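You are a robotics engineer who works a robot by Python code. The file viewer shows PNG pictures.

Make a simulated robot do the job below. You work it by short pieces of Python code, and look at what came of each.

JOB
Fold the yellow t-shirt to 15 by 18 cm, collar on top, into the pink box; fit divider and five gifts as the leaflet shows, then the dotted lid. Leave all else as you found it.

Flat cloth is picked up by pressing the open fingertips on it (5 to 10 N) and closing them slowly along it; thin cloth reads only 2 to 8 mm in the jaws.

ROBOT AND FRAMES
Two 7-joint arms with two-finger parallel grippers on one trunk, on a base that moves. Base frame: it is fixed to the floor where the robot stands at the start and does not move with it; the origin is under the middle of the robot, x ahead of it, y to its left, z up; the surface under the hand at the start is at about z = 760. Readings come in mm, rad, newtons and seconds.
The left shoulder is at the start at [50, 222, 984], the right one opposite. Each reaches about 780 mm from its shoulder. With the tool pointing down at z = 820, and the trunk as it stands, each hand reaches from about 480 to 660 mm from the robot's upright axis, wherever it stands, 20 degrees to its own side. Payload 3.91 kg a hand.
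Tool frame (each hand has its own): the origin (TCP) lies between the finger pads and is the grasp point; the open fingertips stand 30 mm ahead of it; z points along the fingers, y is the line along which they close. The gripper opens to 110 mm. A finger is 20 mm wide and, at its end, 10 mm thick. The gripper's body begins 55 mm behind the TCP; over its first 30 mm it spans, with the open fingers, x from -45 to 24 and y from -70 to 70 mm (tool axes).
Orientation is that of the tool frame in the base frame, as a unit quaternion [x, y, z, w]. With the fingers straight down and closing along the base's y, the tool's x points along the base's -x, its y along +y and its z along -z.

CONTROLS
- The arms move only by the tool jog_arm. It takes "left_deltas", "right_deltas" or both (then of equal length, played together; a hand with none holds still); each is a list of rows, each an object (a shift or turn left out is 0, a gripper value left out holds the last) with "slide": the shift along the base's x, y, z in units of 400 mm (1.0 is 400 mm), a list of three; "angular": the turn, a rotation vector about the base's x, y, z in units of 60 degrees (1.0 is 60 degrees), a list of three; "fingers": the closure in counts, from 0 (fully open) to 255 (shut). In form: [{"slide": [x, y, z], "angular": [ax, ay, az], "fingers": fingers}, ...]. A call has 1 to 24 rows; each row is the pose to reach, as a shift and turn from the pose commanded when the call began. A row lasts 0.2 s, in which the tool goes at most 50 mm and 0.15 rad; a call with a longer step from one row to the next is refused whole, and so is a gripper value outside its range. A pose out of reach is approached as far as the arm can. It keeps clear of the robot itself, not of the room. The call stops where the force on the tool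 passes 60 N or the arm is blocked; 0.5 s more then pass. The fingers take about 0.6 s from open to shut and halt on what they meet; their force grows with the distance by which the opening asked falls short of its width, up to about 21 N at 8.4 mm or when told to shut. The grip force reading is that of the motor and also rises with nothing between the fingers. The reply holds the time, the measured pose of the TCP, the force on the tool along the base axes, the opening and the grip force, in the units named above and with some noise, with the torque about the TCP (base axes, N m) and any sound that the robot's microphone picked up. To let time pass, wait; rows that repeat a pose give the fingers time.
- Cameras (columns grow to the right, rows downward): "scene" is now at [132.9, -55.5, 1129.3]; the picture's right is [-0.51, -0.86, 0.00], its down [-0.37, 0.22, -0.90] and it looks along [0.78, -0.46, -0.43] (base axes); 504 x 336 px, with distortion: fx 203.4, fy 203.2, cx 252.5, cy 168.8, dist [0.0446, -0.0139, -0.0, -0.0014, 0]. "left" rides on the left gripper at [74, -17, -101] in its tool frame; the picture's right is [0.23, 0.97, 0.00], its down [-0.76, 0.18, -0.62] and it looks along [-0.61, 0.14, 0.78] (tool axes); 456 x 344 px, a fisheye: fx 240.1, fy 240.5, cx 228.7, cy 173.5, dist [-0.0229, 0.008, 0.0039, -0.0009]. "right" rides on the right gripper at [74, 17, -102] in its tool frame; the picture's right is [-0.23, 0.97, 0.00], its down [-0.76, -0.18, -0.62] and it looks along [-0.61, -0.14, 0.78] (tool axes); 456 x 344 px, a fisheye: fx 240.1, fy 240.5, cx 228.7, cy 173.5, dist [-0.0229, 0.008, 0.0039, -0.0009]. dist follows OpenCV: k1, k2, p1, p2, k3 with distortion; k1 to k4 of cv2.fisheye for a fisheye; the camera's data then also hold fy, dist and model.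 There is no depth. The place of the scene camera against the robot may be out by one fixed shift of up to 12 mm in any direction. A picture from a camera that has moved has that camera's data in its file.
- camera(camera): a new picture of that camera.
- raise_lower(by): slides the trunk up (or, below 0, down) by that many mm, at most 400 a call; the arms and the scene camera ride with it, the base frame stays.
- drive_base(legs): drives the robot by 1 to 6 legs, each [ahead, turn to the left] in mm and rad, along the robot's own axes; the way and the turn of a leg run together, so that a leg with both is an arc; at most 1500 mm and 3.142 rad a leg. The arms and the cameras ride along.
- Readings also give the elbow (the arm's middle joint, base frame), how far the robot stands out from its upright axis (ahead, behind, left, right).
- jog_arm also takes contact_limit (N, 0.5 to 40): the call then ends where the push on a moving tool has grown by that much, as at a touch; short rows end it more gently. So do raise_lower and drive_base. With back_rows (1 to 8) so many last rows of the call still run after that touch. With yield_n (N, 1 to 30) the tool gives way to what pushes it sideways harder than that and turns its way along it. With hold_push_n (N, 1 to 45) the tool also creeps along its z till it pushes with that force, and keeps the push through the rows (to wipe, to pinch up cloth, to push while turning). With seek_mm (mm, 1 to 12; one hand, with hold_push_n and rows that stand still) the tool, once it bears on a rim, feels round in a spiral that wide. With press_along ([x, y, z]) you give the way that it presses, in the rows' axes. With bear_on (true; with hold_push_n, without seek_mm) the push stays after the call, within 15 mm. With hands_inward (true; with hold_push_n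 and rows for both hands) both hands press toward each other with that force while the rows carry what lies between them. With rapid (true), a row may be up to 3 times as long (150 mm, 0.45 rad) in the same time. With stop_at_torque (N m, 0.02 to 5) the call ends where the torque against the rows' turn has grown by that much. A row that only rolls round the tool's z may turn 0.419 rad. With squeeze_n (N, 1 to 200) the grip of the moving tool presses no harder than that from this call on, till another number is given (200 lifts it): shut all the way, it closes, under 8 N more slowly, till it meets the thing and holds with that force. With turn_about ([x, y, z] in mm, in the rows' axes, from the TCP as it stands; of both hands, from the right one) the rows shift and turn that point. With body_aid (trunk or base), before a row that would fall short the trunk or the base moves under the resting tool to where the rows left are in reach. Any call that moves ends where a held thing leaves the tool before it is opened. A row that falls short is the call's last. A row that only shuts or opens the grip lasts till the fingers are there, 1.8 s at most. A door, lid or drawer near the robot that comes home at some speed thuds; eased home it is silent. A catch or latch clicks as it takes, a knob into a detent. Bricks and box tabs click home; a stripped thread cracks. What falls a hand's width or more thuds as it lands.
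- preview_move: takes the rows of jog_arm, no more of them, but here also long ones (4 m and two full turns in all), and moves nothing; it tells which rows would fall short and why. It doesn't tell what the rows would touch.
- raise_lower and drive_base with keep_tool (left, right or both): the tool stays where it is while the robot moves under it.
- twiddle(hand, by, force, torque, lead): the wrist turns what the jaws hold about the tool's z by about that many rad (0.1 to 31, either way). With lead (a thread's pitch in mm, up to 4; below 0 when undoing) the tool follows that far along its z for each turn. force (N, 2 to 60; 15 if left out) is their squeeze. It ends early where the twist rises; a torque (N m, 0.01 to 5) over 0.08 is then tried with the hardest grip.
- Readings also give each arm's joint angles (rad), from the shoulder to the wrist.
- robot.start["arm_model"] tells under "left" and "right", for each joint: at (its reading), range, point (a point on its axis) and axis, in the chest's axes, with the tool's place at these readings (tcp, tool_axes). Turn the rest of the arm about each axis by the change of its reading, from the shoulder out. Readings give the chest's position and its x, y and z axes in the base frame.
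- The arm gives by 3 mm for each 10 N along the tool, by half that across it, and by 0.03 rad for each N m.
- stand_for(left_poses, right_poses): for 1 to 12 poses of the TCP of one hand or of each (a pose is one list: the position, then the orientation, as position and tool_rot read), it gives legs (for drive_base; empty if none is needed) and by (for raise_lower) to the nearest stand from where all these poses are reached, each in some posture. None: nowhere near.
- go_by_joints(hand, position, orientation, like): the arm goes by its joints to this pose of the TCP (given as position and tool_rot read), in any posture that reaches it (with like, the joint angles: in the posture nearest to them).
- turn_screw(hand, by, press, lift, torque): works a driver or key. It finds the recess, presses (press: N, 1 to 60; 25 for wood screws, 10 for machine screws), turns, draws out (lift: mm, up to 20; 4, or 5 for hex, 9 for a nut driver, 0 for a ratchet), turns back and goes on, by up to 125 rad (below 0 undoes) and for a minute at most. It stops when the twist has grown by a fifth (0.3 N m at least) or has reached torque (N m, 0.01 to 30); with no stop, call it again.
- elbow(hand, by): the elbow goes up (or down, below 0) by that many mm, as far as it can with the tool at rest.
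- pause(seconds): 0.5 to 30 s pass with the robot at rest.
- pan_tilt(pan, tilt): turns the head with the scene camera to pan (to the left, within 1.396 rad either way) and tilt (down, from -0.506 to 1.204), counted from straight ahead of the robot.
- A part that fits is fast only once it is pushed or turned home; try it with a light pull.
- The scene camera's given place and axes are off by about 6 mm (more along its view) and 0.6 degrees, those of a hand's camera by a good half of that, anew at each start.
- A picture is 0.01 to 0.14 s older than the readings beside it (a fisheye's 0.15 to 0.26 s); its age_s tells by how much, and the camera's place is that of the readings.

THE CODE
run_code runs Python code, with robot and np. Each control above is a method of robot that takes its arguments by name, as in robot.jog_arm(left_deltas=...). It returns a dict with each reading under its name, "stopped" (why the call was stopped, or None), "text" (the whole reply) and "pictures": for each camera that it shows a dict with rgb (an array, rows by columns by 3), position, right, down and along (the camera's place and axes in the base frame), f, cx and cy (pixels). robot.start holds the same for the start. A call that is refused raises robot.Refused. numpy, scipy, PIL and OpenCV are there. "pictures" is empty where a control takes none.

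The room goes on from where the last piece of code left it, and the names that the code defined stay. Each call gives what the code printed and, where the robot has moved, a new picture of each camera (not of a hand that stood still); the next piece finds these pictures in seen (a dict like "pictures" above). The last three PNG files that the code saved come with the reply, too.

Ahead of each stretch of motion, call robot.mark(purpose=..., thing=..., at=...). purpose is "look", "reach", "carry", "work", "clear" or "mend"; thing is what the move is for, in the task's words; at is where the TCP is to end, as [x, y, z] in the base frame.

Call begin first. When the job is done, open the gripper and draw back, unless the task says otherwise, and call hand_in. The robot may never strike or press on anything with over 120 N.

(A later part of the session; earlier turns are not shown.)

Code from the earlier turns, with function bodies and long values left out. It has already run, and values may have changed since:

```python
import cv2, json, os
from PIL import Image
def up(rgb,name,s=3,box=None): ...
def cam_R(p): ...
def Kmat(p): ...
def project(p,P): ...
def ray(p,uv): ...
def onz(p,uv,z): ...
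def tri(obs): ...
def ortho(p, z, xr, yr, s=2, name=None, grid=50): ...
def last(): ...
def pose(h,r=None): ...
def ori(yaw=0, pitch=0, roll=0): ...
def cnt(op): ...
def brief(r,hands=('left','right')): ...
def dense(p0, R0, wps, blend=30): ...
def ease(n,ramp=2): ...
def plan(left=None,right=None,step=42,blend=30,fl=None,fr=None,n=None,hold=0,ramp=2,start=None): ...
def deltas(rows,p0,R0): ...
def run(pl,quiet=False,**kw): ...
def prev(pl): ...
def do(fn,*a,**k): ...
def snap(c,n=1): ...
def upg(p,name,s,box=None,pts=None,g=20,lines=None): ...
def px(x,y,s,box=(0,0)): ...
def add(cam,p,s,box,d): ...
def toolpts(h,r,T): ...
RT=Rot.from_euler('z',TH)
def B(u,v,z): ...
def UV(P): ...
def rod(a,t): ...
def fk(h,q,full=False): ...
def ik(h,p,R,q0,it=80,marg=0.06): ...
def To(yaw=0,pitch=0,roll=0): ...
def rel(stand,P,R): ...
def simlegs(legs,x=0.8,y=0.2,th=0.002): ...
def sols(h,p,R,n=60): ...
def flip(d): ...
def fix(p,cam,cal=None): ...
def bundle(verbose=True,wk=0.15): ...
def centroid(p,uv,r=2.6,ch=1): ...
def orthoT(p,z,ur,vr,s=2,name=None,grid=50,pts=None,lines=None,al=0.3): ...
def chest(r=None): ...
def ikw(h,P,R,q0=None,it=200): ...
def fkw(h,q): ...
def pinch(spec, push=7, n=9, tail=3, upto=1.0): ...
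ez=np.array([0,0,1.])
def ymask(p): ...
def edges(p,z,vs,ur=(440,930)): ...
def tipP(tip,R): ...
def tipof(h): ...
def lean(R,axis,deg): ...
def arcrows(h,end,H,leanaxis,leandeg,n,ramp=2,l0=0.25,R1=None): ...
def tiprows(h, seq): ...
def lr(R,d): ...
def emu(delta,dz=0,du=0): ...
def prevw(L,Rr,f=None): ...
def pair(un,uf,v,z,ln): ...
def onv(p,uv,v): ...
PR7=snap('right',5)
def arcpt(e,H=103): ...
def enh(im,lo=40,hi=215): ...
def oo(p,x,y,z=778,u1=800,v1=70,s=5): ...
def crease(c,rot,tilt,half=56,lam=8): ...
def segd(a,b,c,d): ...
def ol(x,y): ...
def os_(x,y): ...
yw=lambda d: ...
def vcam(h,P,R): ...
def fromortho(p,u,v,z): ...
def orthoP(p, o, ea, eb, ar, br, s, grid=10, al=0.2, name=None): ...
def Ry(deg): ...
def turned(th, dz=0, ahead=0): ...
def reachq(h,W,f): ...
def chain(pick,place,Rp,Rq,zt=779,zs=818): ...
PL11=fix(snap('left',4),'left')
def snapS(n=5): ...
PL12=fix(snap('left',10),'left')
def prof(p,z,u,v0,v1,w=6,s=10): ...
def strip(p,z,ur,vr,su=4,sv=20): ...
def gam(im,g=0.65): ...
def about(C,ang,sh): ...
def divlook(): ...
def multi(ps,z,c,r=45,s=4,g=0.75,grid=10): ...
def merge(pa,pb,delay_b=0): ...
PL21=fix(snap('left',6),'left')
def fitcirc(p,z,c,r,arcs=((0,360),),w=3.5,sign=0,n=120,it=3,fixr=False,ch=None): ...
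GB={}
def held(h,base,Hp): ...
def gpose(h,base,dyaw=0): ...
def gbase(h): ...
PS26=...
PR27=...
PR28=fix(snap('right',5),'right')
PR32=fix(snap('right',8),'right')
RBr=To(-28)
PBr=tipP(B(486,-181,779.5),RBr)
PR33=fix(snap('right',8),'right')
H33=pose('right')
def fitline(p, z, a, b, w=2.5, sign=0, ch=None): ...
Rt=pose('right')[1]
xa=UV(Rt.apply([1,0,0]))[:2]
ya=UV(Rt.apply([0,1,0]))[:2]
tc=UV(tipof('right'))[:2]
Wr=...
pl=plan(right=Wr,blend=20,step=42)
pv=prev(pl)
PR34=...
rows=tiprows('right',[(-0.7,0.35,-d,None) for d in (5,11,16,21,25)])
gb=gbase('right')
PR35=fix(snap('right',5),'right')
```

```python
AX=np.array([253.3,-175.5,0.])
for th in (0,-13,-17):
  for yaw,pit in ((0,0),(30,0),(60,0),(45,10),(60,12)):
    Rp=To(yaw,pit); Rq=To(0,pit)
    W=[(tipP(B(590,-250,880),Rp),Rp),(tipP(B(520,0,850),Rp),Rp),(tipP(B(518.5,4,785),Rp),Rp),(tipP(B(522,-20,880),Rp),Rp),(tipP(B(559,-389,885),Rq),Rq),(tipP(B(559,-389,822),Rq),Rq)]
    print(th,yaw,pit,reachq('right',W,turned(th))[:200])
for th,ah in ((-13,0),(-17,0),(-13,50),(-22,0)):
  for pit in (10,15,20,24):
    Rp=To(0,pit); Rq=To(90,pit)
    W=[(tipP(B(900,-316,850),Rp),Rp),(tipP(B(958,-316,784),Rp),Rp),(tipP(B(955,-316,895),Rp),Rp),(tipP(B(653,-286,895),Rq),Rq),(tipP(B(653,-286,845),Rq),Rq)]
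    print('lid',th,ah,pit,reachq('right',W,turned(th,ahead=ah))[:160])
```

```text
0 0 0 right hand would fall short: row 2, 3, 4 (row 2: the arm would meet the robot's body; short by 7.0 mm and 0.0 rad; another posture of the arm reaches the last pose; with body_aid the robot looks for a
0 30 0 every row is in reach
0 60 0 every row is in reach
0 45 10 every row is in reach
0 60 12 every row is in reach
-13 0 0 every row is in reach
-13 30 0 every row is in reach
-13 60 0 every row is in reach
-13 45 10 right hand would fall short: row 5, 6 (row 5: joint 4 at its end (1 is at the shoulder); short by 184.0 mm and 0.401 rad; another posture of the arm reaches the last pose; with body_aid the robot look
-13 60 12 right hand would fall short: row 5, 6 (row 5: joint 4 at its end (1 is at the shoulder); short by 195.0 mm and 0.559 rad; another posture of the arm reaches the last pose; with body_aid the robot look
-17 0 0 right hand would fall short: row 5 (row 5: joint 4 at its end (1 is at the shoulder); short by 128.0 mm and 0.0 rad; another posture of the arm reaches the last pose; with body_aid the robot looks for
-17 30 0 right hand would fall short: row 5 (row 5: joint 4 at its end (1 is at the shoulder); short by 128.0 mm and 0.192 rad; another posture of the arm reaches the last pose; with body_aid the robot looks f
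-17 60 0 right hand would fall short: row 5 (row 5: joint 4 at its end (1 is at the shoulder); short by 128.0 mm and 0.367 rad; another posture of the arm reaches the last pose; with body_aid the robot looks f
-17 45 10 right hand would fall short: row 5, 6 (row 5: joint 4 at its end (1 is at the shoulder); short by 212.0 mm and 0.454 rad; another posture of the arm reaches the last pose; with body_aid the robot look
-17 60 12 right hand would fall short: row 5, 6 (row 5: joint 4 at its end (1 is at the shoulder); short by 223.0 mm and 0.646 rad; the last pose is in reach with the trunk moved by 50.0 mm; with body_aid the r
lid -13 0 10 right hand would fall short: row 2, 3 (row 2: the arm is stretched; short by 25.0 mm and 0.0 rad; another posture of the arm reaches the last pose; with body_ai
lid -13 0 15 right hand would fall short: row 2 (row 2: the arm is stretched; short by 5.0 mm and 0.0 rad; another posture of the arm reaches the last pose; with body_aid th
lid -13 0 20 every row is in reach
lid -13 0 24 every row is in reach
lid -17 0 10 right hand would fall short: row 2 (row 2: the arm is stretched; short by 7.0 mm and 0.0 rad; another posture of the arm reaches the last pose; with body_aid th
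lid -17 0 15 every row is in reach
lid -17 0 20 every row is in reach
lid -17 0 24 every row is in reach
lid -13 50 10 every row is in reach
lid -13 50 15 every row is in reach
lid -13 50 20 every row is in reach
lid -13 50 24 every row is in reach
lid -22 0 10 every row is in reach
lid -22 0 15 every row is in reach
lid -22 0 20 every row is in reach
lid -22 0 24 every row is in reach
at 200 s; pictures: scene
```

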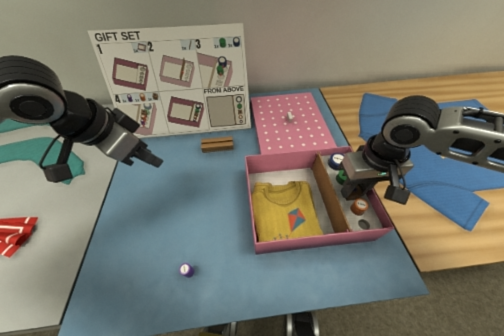

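```python
Pn,Rn=pose('right'); t_=UV(tipof('right')); RP=To(50)
Wr=[(tipP(B(t_[0],t_[1],858),Rn),Rn),(tipP(B(t_[0]-8,t_[1]+45,878),To(5)),To(5)),(tipP(B(545,-90,872),To(42)),To(42)),(tipP(B(520,0,848),RP),RP),(tipP(B(518.5,4,826),RP),RP)]
pl=plan(right=Wr,blend=20,step=44,fr=[(0.2,cnt(40))]); pv=prev(pl); print([UV(a+Ra.apply([0,0,30])).round(0).tolist() for a,Ra,_ in pl['right']])
if 'every row' in pv['text']:
    robot.mark(purpose='clear',thing='brown gift',at=np.round(Wr[0][0],1).tolist())
    r=run({'right':[(Pn,Rn,cnt(34.5))]},quiet=True)
    robot.mark(purpose='reach',thing='purple gift',at=np.round(Wr[-1][0],1).tolist())
    r=run(pl); print(UV(tipof('right')))
    PR36=fix(snap('right',8),'right'); PS36=snapS(6)
    for z in (795,797,799): print(z,fitcirc(PR36,z,(518.5,4),7.7,sign=-1,w=3.5,ch=(0,1,0)))
    print('base',fitcirc(PR36,760,(518.5,4),10.4,((165,285),),fixr=True,w=3,sign=1,ch=(0,1,0)))
    Image.fromarray(np.hstack([multi((PR36,),z,(518,4),r=25,s=10,grid=5) for z in (797,760)])).save('a.png')
```

```text
13 rows; every row is in reach
[[632.0, -389.0, 836.0], [631.0, -382.0, 860.0], [624.0, -345.0, 877.0], [612.0, -304.0, 877.0], [599.0, -263.0, 876.0], [586.0, -222.0, 875.0], [573.0, -181.0, 874.0], [561.0, -140.0, 873.0], [548.0, -99.0, 872.0], [536.0, -59.0, 864.0], [525.0, -19.0, 853.0], [520.0, 1.0, 840.0], [519.0, 4.0, 826.0]]
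t 203.9 stopped: None
right [506.5, -111.5, 856.2] z [0.003, 0.003, -1.0] y [-0.599, 0.8, 0.001] F [2.3, 0.9, 0.2] op 40.0 g 0.0 q [1.199, -0.358, -1.749, 1.611, 1.22, -1.543, 0.901] el [480.0, -399.0, 1060.0]
  | right joints allow a turn about the tool's z of: [0.524, -3.84]
base [255.7, -176.3, -0.462] chest [253.3, -175.6, 1162.3]
[518.68   4.05 826.2 ]
795 (array([519.66,   3.9 ]), 7.89, 0.01)
797 (array([518.88,   3.36]), 7.8, 0.02)
799 (array([518.11,   2.81]), 7.7, 0.09)
base (array([518.05,   2.82]), 10.4, 0.1)
at 204 s; pictures: scene, right, a.png
```

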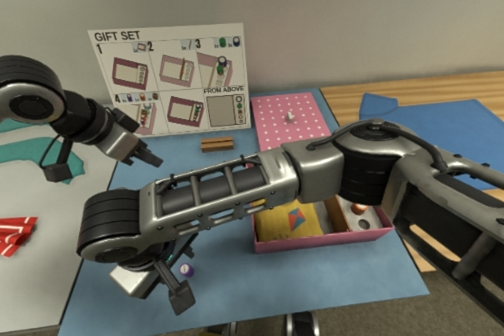

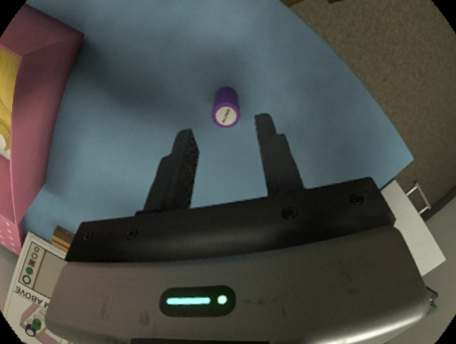

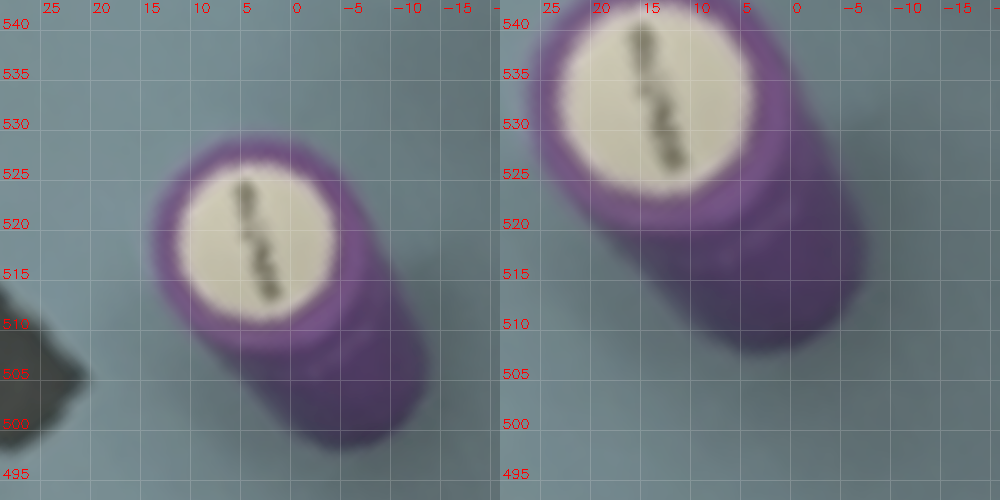

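```python
PP=tipP(B(518.1,2.8,786),RP)
rows=[(PP+27*ez,RP,cnt(36)),(PP+11*ez,RP,cnt(34)),(PP+2*ez,RP,cnt(32)),(PP,RP,cnt(30)),(PP,RP,255)]
pv=prev({'right':rows})
if 'every row' in pv['text']:
    r=run({'right':rows}); print(UV(tipof('right')))
    PR37=fix(snap('right',8),'right'); H37=pose('right')
    lab=fitcirc(PR37,799,(518.1,2.8),7.7,sign=-1,w=2.5,ch=(0,1,0)); bs=fitcirc(PR37,760,(518.1,2.8),10.4,((165,285),),fixr=True,w=2.5,sign=1,ch=(0,1,0)); print(lab,bs)
    upg(PR37,'a.png',5,box=(160,40,300,190))
    held('right',(bs[0][0],bs[0][1],760),H37); print(GB['right'][0])
    Wr=[gpose('right',(518.2,0,800)),gpose('right',(524,-50,856),-4),gpose('right',(545,-230,868),-28),gpose('right',(558.5,-384,862),-50),gpose('right',(558.8,-388.6,827),-50)]
    pl=plan(right=Wr,blend=20,step=44); pv=prev(pl); print([UV(b+Rb.apply(GB['right'][0])).round(0).tolist() for b,Rb,_ in pl['right']])
```

```text
5 rows; every row is in reach
t 205.5 stopped: None
right [506.2, -112.7, 815.5] z [0.001, -0.004, -1.0] y [-0.605, 0.797, -0.004] F [1.1, 0.7, 0.6] op 20.8 g 21.0 q [1.134, -0.356, -1.833, 1.546, 1.162, -1.475, 0.867] el [472.0, -396.0, 1042.0]
  | right joints allow a turn about the tool's z of: [0.524, -3.84]
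base [255.7, -176.3, -0.462] chest [253.3, -175.5, 1162.3]
[518.65   2.6  785.5 ]
(array([518.87,   2.25]), 7.64, 0.09) (array([518.98,   2.26]), 10.4, 0.1)
[ 0.01 -0.37 55.5 ]
14 rows; every row is in reach
[[519.0, 1.0, 774.0], [519.0, -2.0, 800.0], [521.0, -27.0, 831.0], [525.0, -57.0, 856.0], [529.0, -97.0, 859.0], [534.0, -137.0, 862.0], [539.0, -177.0, 864.0], [544.0, -217.0, 867.0], [547.0, -258.0, 867.0], [551.0, -298.0, 865.0], [554.0, -338.0, 864.0], [558.0, -378.0, 861.0], [559.0, -387.0, 840.0], [559.0, -389.0, 827.0]]
at 206 s; pictures: scene, right, a.png
```

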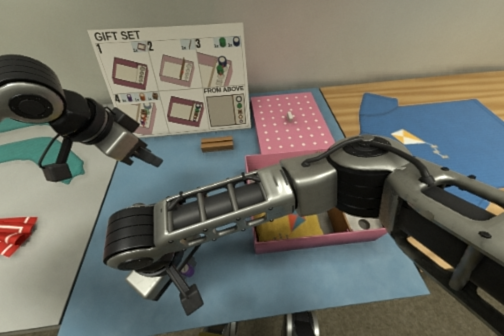

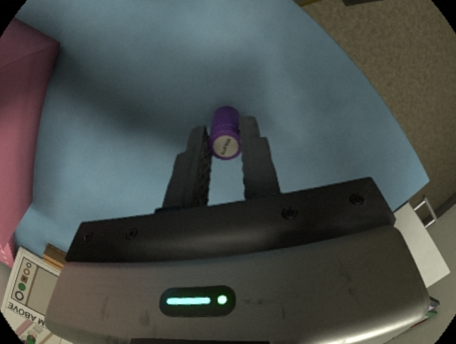

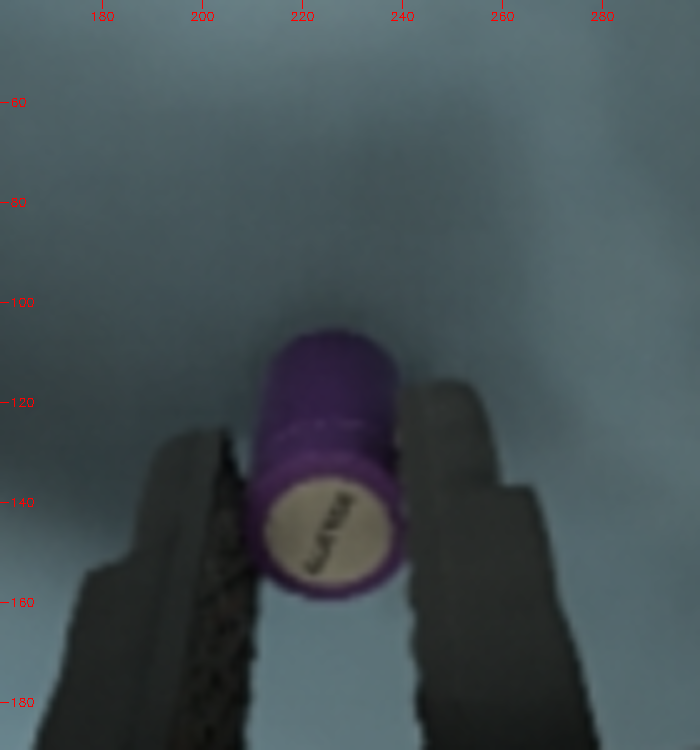

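```python
robot.mark(purpose='carry',thing='purple gift',at=np.round(Wr[-1][0]-26*ez,1).tolist())
r=run(pl); gb=gbase('right'); print(gb)
PR38=fix(snap('right',8),'right')
print('label',fitcirc(PR38,gb[2]+39,gb[:2],7.65,sign=-1,w=2,ch=(0,1,0)))
for p in (PR34,PR35,PR38): print('orange label',fitcirc(p,839.5,(594.5,-388.5),9.85,((-100,100),) if p is PR38 else ((0,360),),sign=-1,w=2.5,ch=(0,0.3,1)))
print('pocket',fitcirc(PR35,812.5,(558.7,-388.7),12.05,sign=1))
Image.fromarray(np.hstack([multi((PR38,),z,(570,-389),r=36,s=9,grid=5) for z in (812.5,gb[2])])).save('a.png')
```

```text
t 208.7 stopped: None
right [458.1, -502.7, 882.7] z [0.001, -0.008, -1.0] y [0.217, 0.976, -0.008] F [1.7, 0.5, 0.2] op 20.8 g 20.9 q [1.211, 1.012, -1.515, 2.232, 1.262, -1.496, 0.986] el [238.0, -686.0, 1102.0]
  | right joints allow a turn about the tool's z of: [2.094, -4.014]
base [255.7, -176.3, -0.462] chest [253.3, -175.6, 1162.2]
[ 558.58 -389.03  827.2 ]
label (array([ 558.13, -387.79]), 7.67, 0.1)
orange label (array([ 594.51, -387.77]), 9.79, 0.0)
orange label (array([ 594.04, -386.89]), 9.67, 0.01)
orange label (array([ 592.93, -386.81]), 10.52, 0.2)
pocket (array([ 558.61, -387.6 ]), 11.98, 0.01)
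at 209 s; pictures: scene, right, a.png
```

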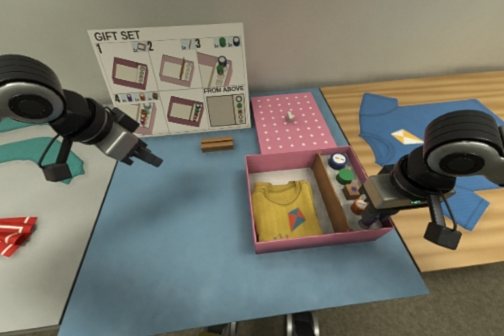

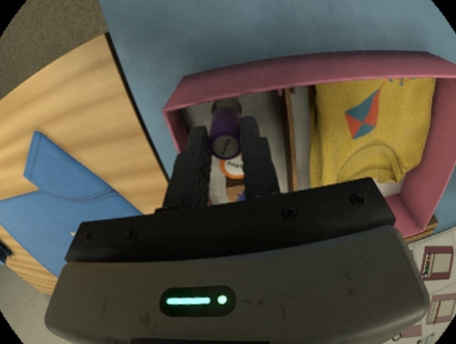

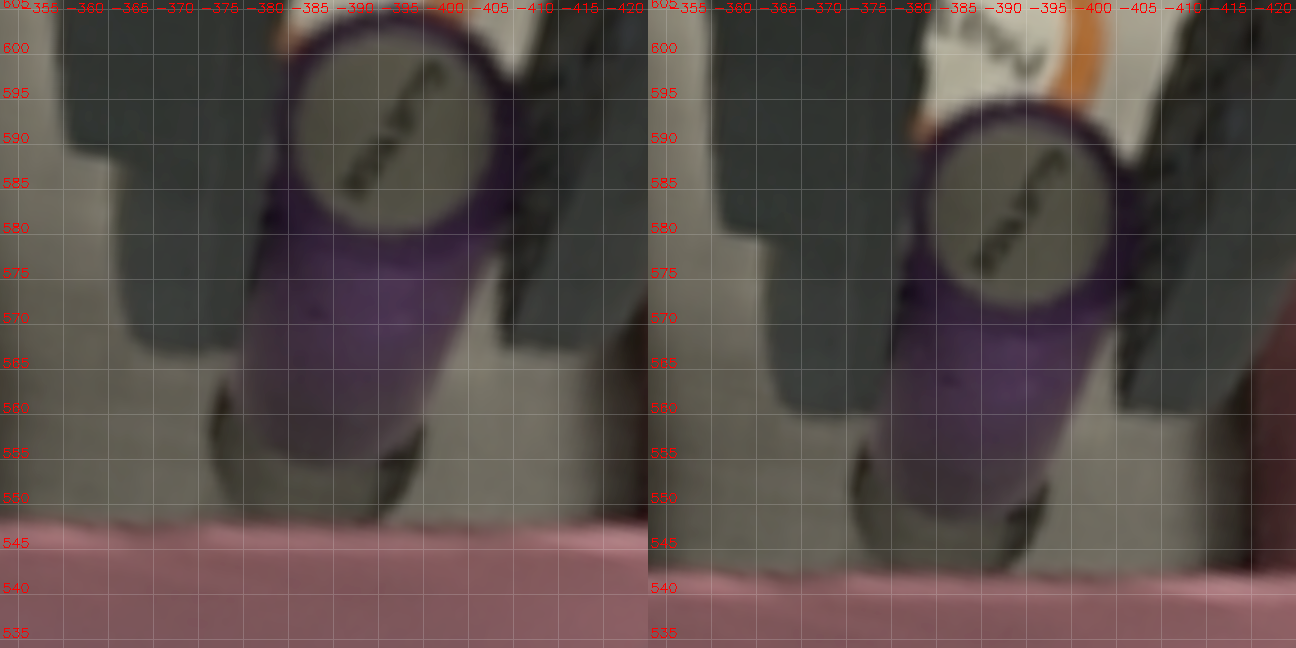

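```python
pk=fitcirc(PR38,812.5,(558.2,-388.2),12.05,((65,135),(225,270)),sign=1,fixr=True,w=1.8); bs=fitcirc(PR38,gb[2],(558.5,-388.5),10.4,((130,230),),fixr=True,w=1.8,sign=1,ch=(-1,2,-1))
print(pk,bs)
d=pk[0]-(0.5*bs[0]+0.5*gb[:2]); print(d)
if np.abs(d).max()<1.6:
    rows=tiprows('right',[(d[0],d[1],-k,None) for k in (5,11,16,21,25.5)])
    r=run({'right':rows},contact_limit=5); gb=gbase('right'); print(gb)
    PR39=fix(snap('right',5),'right'); print('label',fitcirc(PR39,gb[2]+39,gb[:2],7.65,sign=-1,w=2,ch=(0,1,0)))
    Image.fromarray(gam(np.hstack([upg(PR38,None,5,box=(160,40,300,190)),upg(PR39,None,5,box=(160,40,300,190))]),0.7)).save('a.png')
```

```text
(array([ 557.75, -388.01]), 12.05, 0.09) (array([ 558.51, -388.66]), 10.4, 0.43)
[-0.79  0.84]
t 210.2 stopped: None
right [457.4, -501.4, 857.8] z [-0.001, -0.008, -1.0] y [0.217, 0.976, -0.008] F [1.1, 1.4, 2.6] op 20.8 g 21.0 q [1.157, 0.997, -1.546, 2.203, 1.192, -1.452, 0.984] el [239.0, -684.0, 1091.0]
  | right joints allow a turn about the tool's z of: [2.094, -4.014]
base [255.7, -176.3, -0.462] chest [253.3, -175.5, 1162.3]
[ 557.49 -387.93  802.3 ]
label (array([ 557.15, -386.59]), 7.65, 0.09)
at 210 s; pictures: scene, right, a.png
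```

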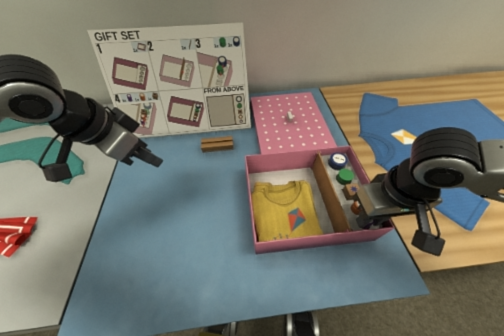

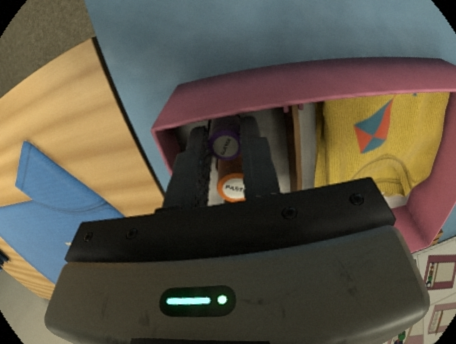

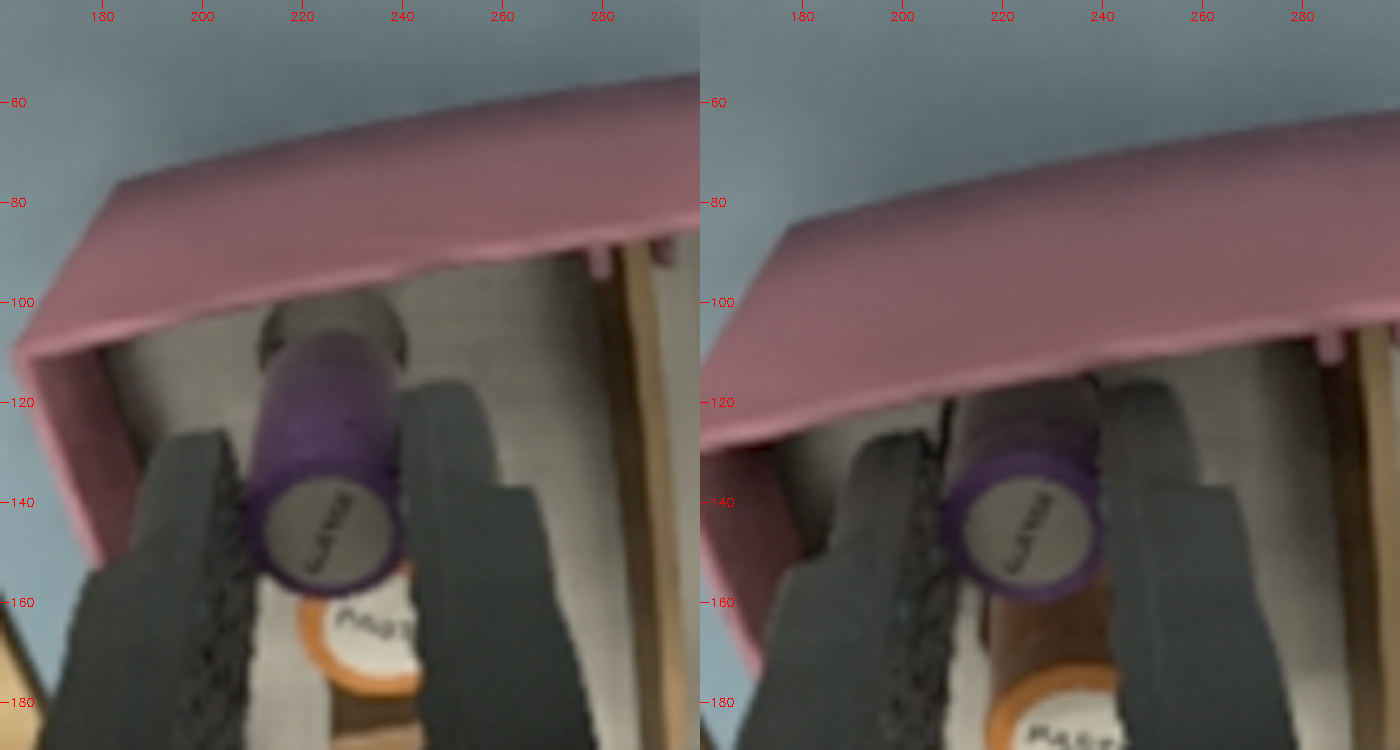

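```python
Pn,Rn=pose('right'); t_=UV(tipof('right')); RK0=To(-20,10)
Wr=[(tipP(B(t_[0],t_[1],866),Rn),Rn),(tipP(B(t_[0]+35,t_[1]-25,884),To(-4,2)),To(-4,2)),(tipP(B(700,-500,888),RK0),RK0)]
pl=plan(right=Wr,blend=18,step=42,fr=[(0.25,cnt(36))]); pv=prev(pl); print([UV(a+Ra.apply([0,0,30])).round(0).tolist() for a,Ra,_ in pl['right']])
if 'every row' in pv['text']:
    robot.mark(purpose='clear',thing='purple gift',at=np.round(Wr[-1][0],1).tolist())
    r=run({'right':[(Pn,Rn,cnt(26.5))]},quiet=True)
    PR40=fix(snap('right',5),'right')
    for z in (836,838,840,842): print(z,fitcirc(PR40,z,(557.7,-387.5),7.65,sign=-1,w=2.5,ch=(0,1,0)))
    r=run(pl); print(UV(tipof('right')))
    PS41=snapS(10); PR41=fix(snap('right',6),'right')
    upg(PS41,'a.png',7,box=(235,135,405,265)); upg(PR41,'b.png',2.2); upg(PL21,'c.png',2.6,g=0)
```

```text
8 rows; every row is in reach
[[557.0, -387.0, 840.0], [559.0, -388.0, 863.0], [584.0, -406.0, 880.0], [613.0, -429.0, 885.0], [642.0, -452.0, 886.0], [671.0, -476.0, 887.0], [690.0, -492.0, 888.0], [700.0, -500.0, 888.0]]
836 (array([ 560.85, -387.43]), 7.97, 0.05)
838 (array([ 559.6, -387.1]), 7.85, 0.08)
840 (array([ 558.37, -386.77]), 7.73, 0.09)
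842 (array([ 557.12, -386.44]), 7.6, 0.09)
t 212.8 stopped: None
right [567.5, -640.4, 917.4] z [0.139, -0.093, -0.986] y [0.543, 0.84, -0.003] F [-0.2, 1.0, -0.4] op 35.9 g 0.1 q [1.295, 0.955, -1.395, 1.712, 1.278, -1.435, 0.869] el [259.0, -685.0, 1116.0]
  | right joints allow a turn about the tool's z of: [2.094, -3.84]
base [255.7, -176.2, -0.462] chest [253.3, -175.6, 1163.7]
[ 700.39 -499.94  887.82]
at 213 s; pictures: scene, right, a.png, b.png, c.png
```

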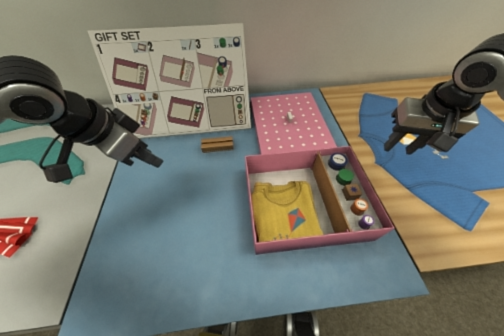

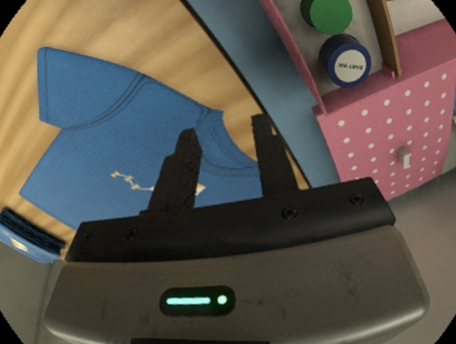

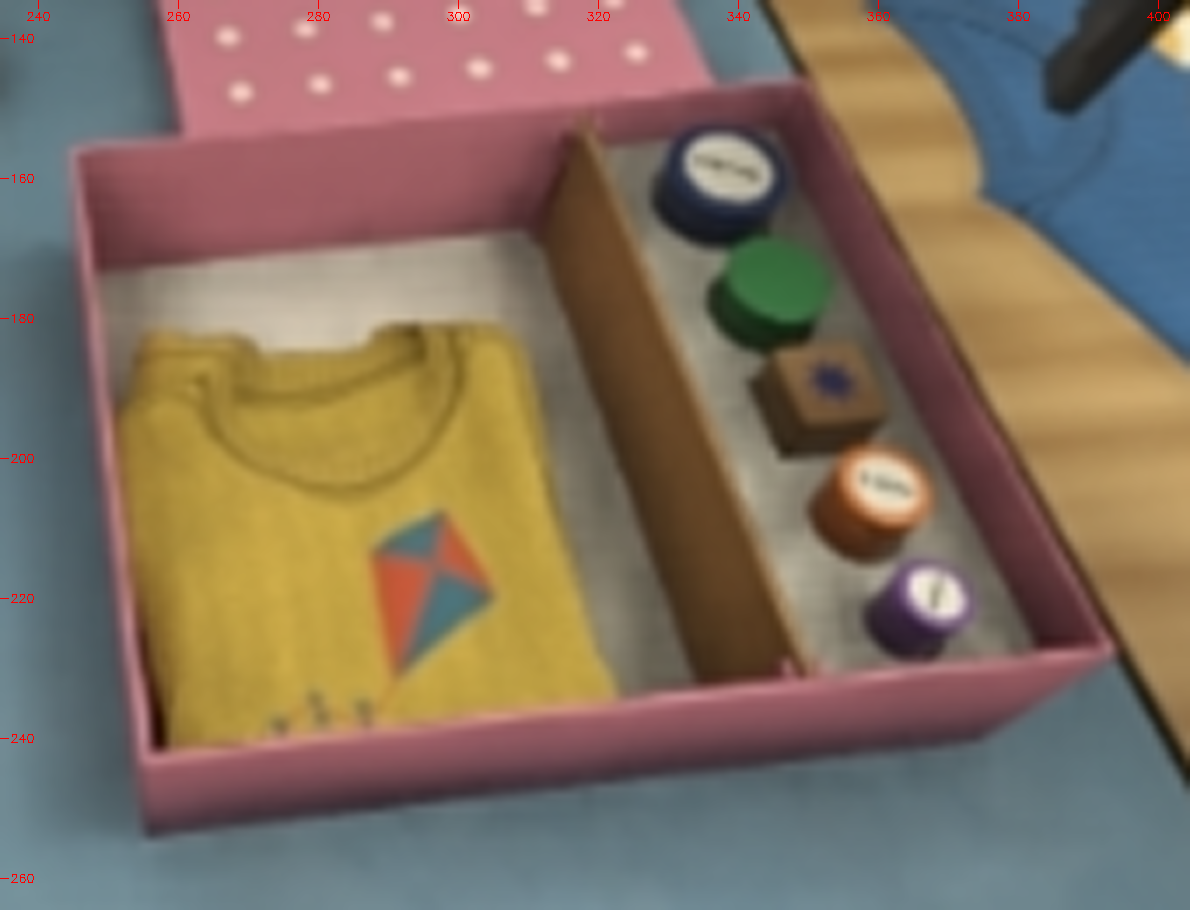

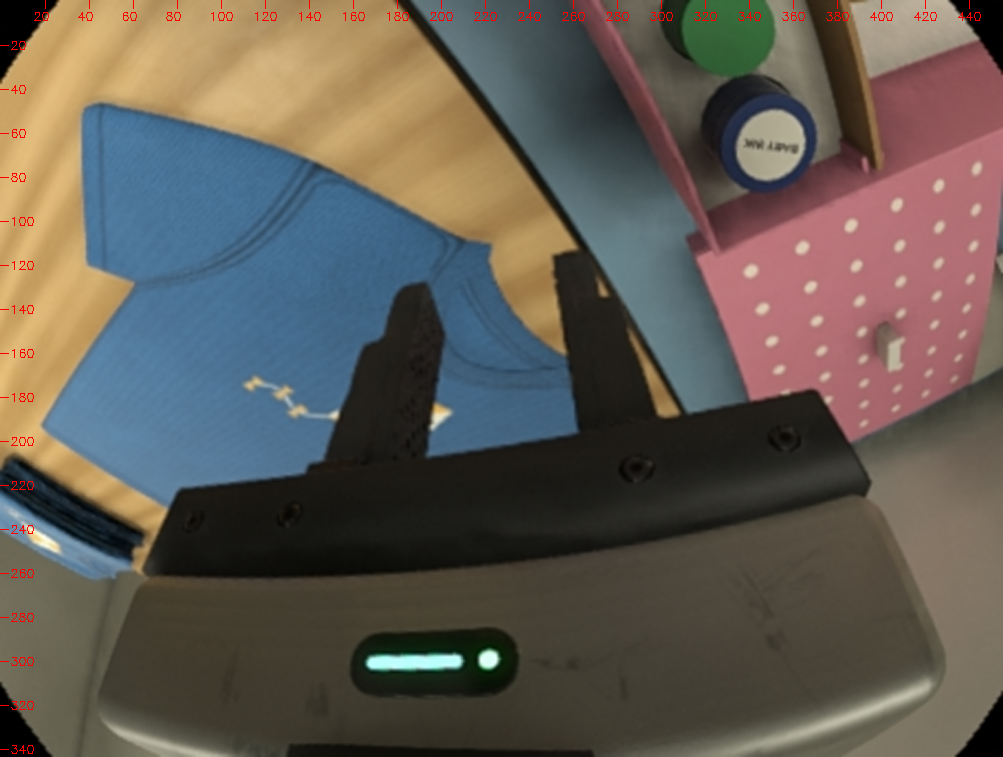

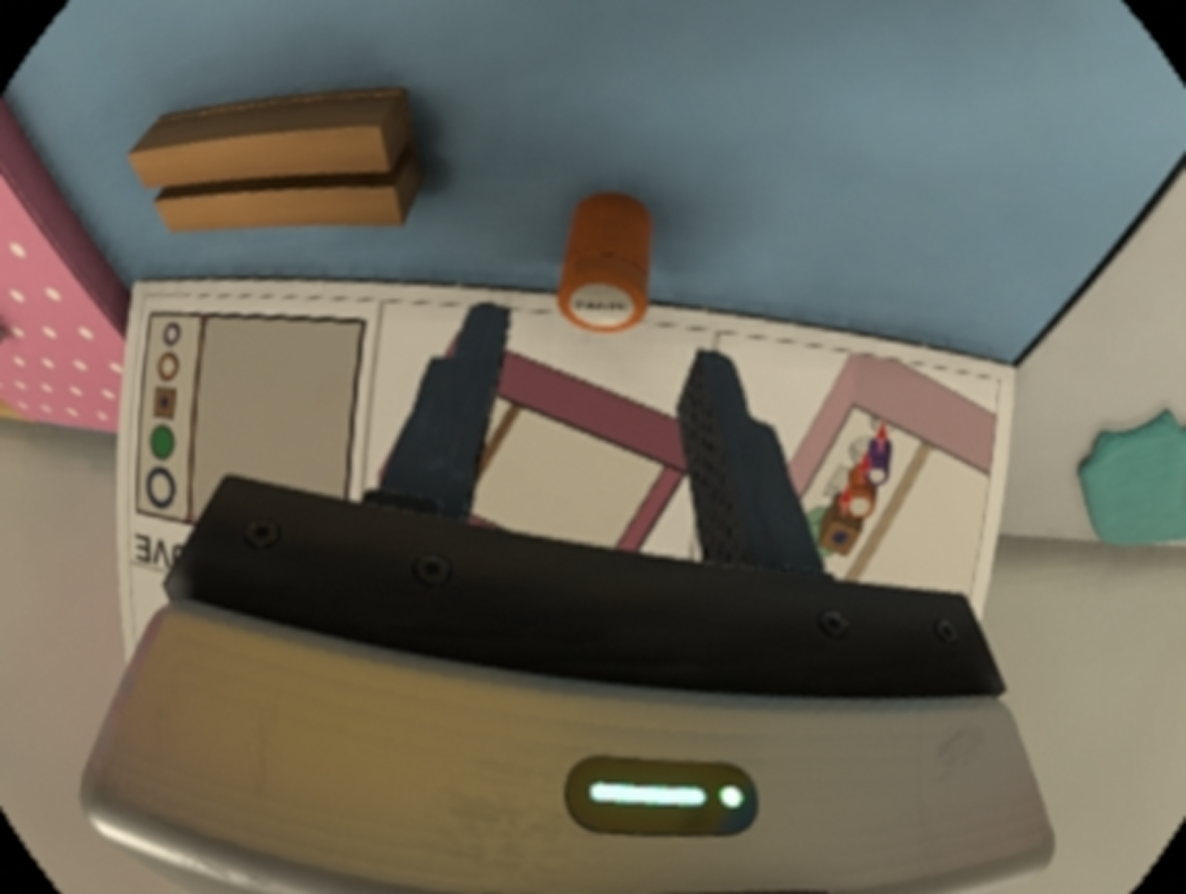

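```python
RK=To(0,14); PK=tipP(B(957.7,-316.2,784),RK)
robot.mark(purpose='reach',thing='dotted lid',at=np.round(PK,1).tolist())
r=do(robot.drive_base,legs=[[0,float(np.radians(22))]]); brief(r); print(UV(tipof('right')),UV(tipof('left')))
PR42=fix(snap('right',8),'right'); PS42=snapS(10); print(UV(PR42['position']))
orthoT(PR42,779.5,(780,1130),(-460,-170),3.2,'a.png',grid=20,al=0.2); upg(PS42,'b.png',2.4)
```

```text
t 214.5 stopped: None
left [654.8, 74.6, 933.4] z [0.286, -0.203, -0.936] y [0.581, 0.814, 0.001] F [0.1, -1.3, 0.1] op 32.8 g 0.2 q [1.824, 1.382, -2.047, 2.227, 1.347, -1.021, 0.346] el [414.0, 325.0, 1173.0]
right [719.6, -487.6, 916.9] z [0.165, -0.033, -0.986] y [0.184, 0.983, -0.002] F [1.1, -0.3, -0.8] op 35.9 g 0.1 q [1.293, 0.955, -1.395, 1.714, 1.276, -1.435, 0.871] el [451.0, -645.0, 1116.0]
base [257.4, -173.2, -0.073] chest [253.4, -175.8, 1163.7]
[ 815.07 -315.22  887.33] [631.54 214.32 905.31]
[ 716.78 -298.39 1008.28]
at 214 s; pictures: scene, right, left, a.png, b.png
```

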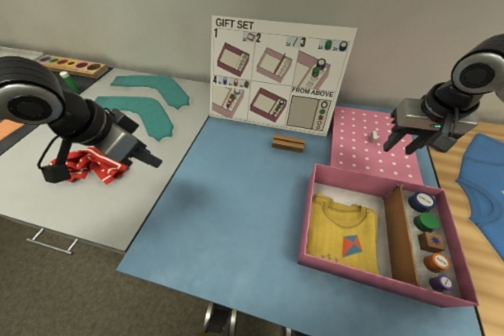

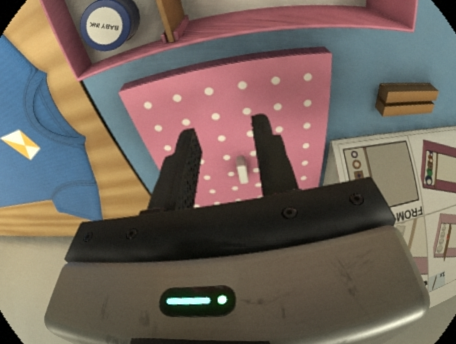

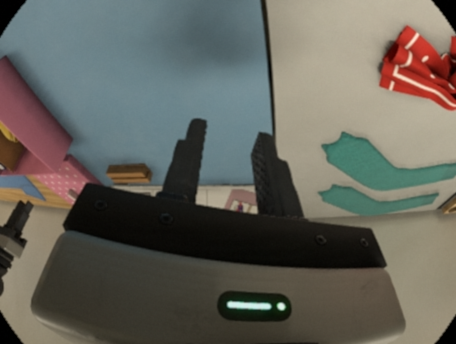

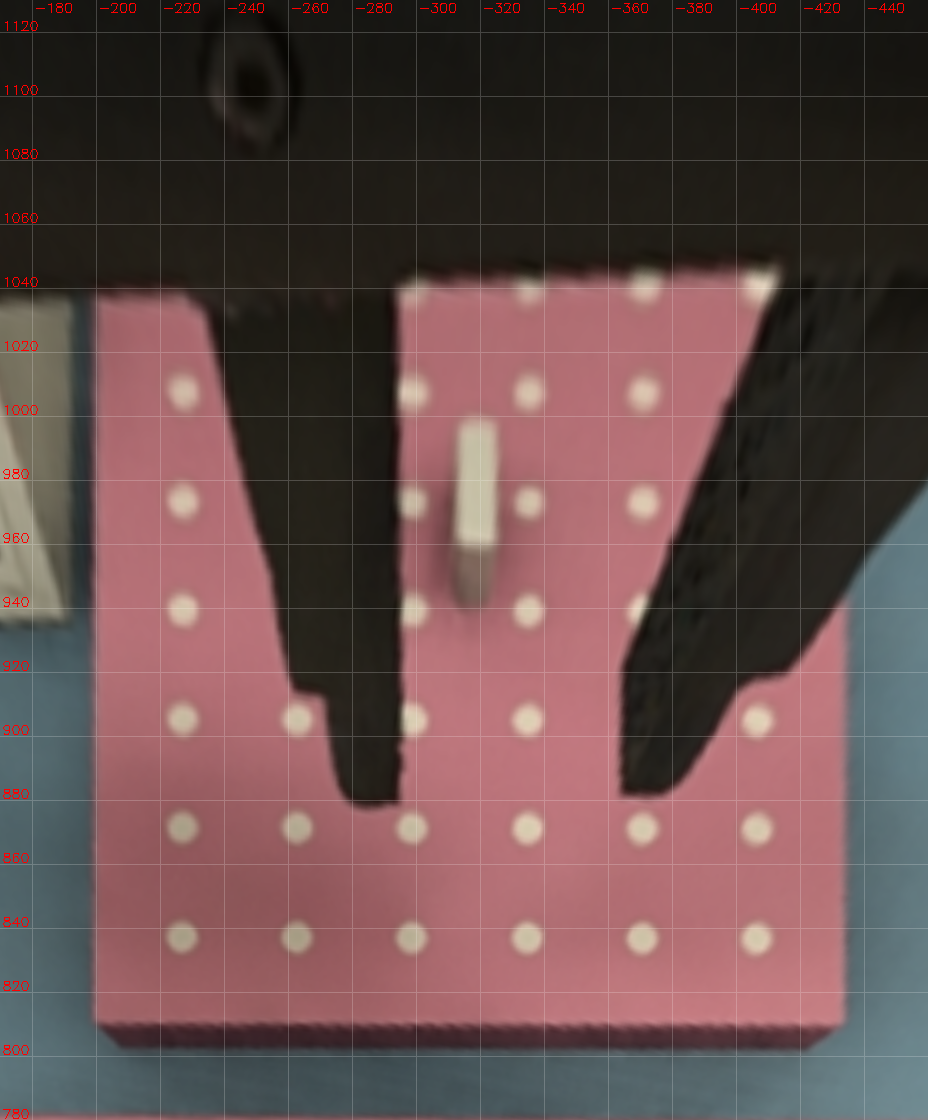

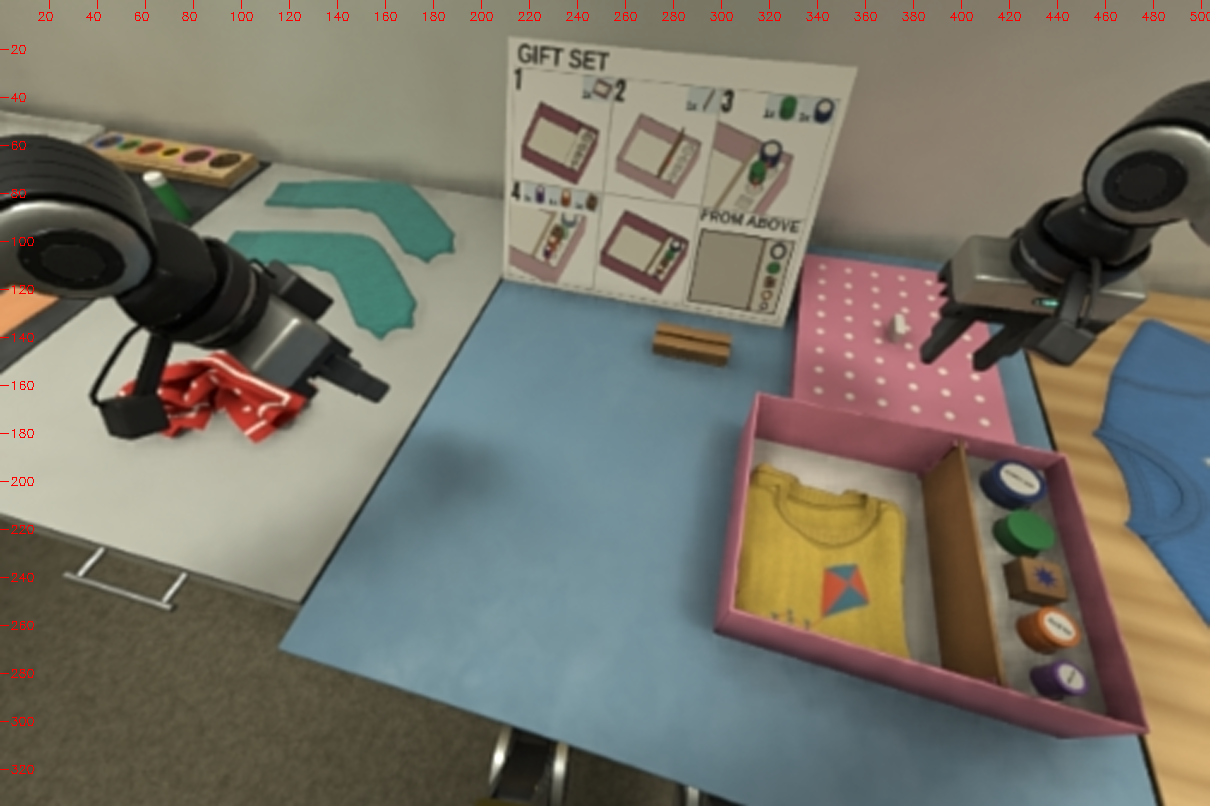

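```python
ims=[]
for p in (PL12,PL11,PR34,PS42):
    im=orthoT(p,772,(520,770),(-350,-120),2.2,grid=0); hsv=cv2.cvtColor(im,cv2.COLOR_RGB2HSV)
    m=((hsv[...,0]>17)&(hsv[...,0]<32)&(hsv[...,1]>150)&(hsv[...,2]>40)).astype(np.uint8)
    m=cv2.morphologyEx(m,cv2.MORPH_OPEN,np.ones((5,5),np.uint8))
    cs,_=cv2.findContours(m,cv2.RETR_EXTERNAL,cv2.CHAIN_APPROX_SIMPLE); c_=max(cs,key=cv2.contourArea)
    rr=cv2.minAreaRect(c_); bx=cv2.boundingRect(c_)
    print(np.round(np.array(rr[1])/2.2,1),round(rr[2],1),'v',round(-120-bx[0]/2.2,1),round(-120-(bx[0]+bx[2])/2.2,1),'u',round(770-bx[1]/2.2,1),round(770-(bx[1]+bx[3])/2.2,1))
    im=orthoT(p,772,(520,770),(-350,-120),2.2,grid=50); cv2.drawContours(im,[cv2.boxPoints(rr).astype(np.int32)],0,(0,255,255),1); ims.append(im)
Image.fromarray(np.vstack([np.hstack(ims[:2]),np.hstack(ims[2:])])).save('a.png')
Image.fromarray(np.hstack([gam(orthoT(p,841,(520,780),(-440,-130),2.6,grid=10,al=0.15),0.8) for p in (PR38,PR42)])).save('b.png')
Image.fromarray(np.hstack([gam(orthoT(p,841,(520,780),(-440,-130),2.6,grid=10,al=0.15),0.8) for p in (PR34,PS42)])).save('c.png')
```

```text
[166.1 167.8] 0.6 v -135.5 -302.3 u 718.2 549.1
[159.4  87.1] 86.1 v -140.0 -228.6 u 713.6 551.4
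[165.4 175.5] 89.5 v -137.3 -313.2 u 716.8 550.9
[151.6 155.2] 3.2 v -159.5 -312.7 u 716.8 560.0
at 214 s; pictures: a.png, b.png, c.png
```

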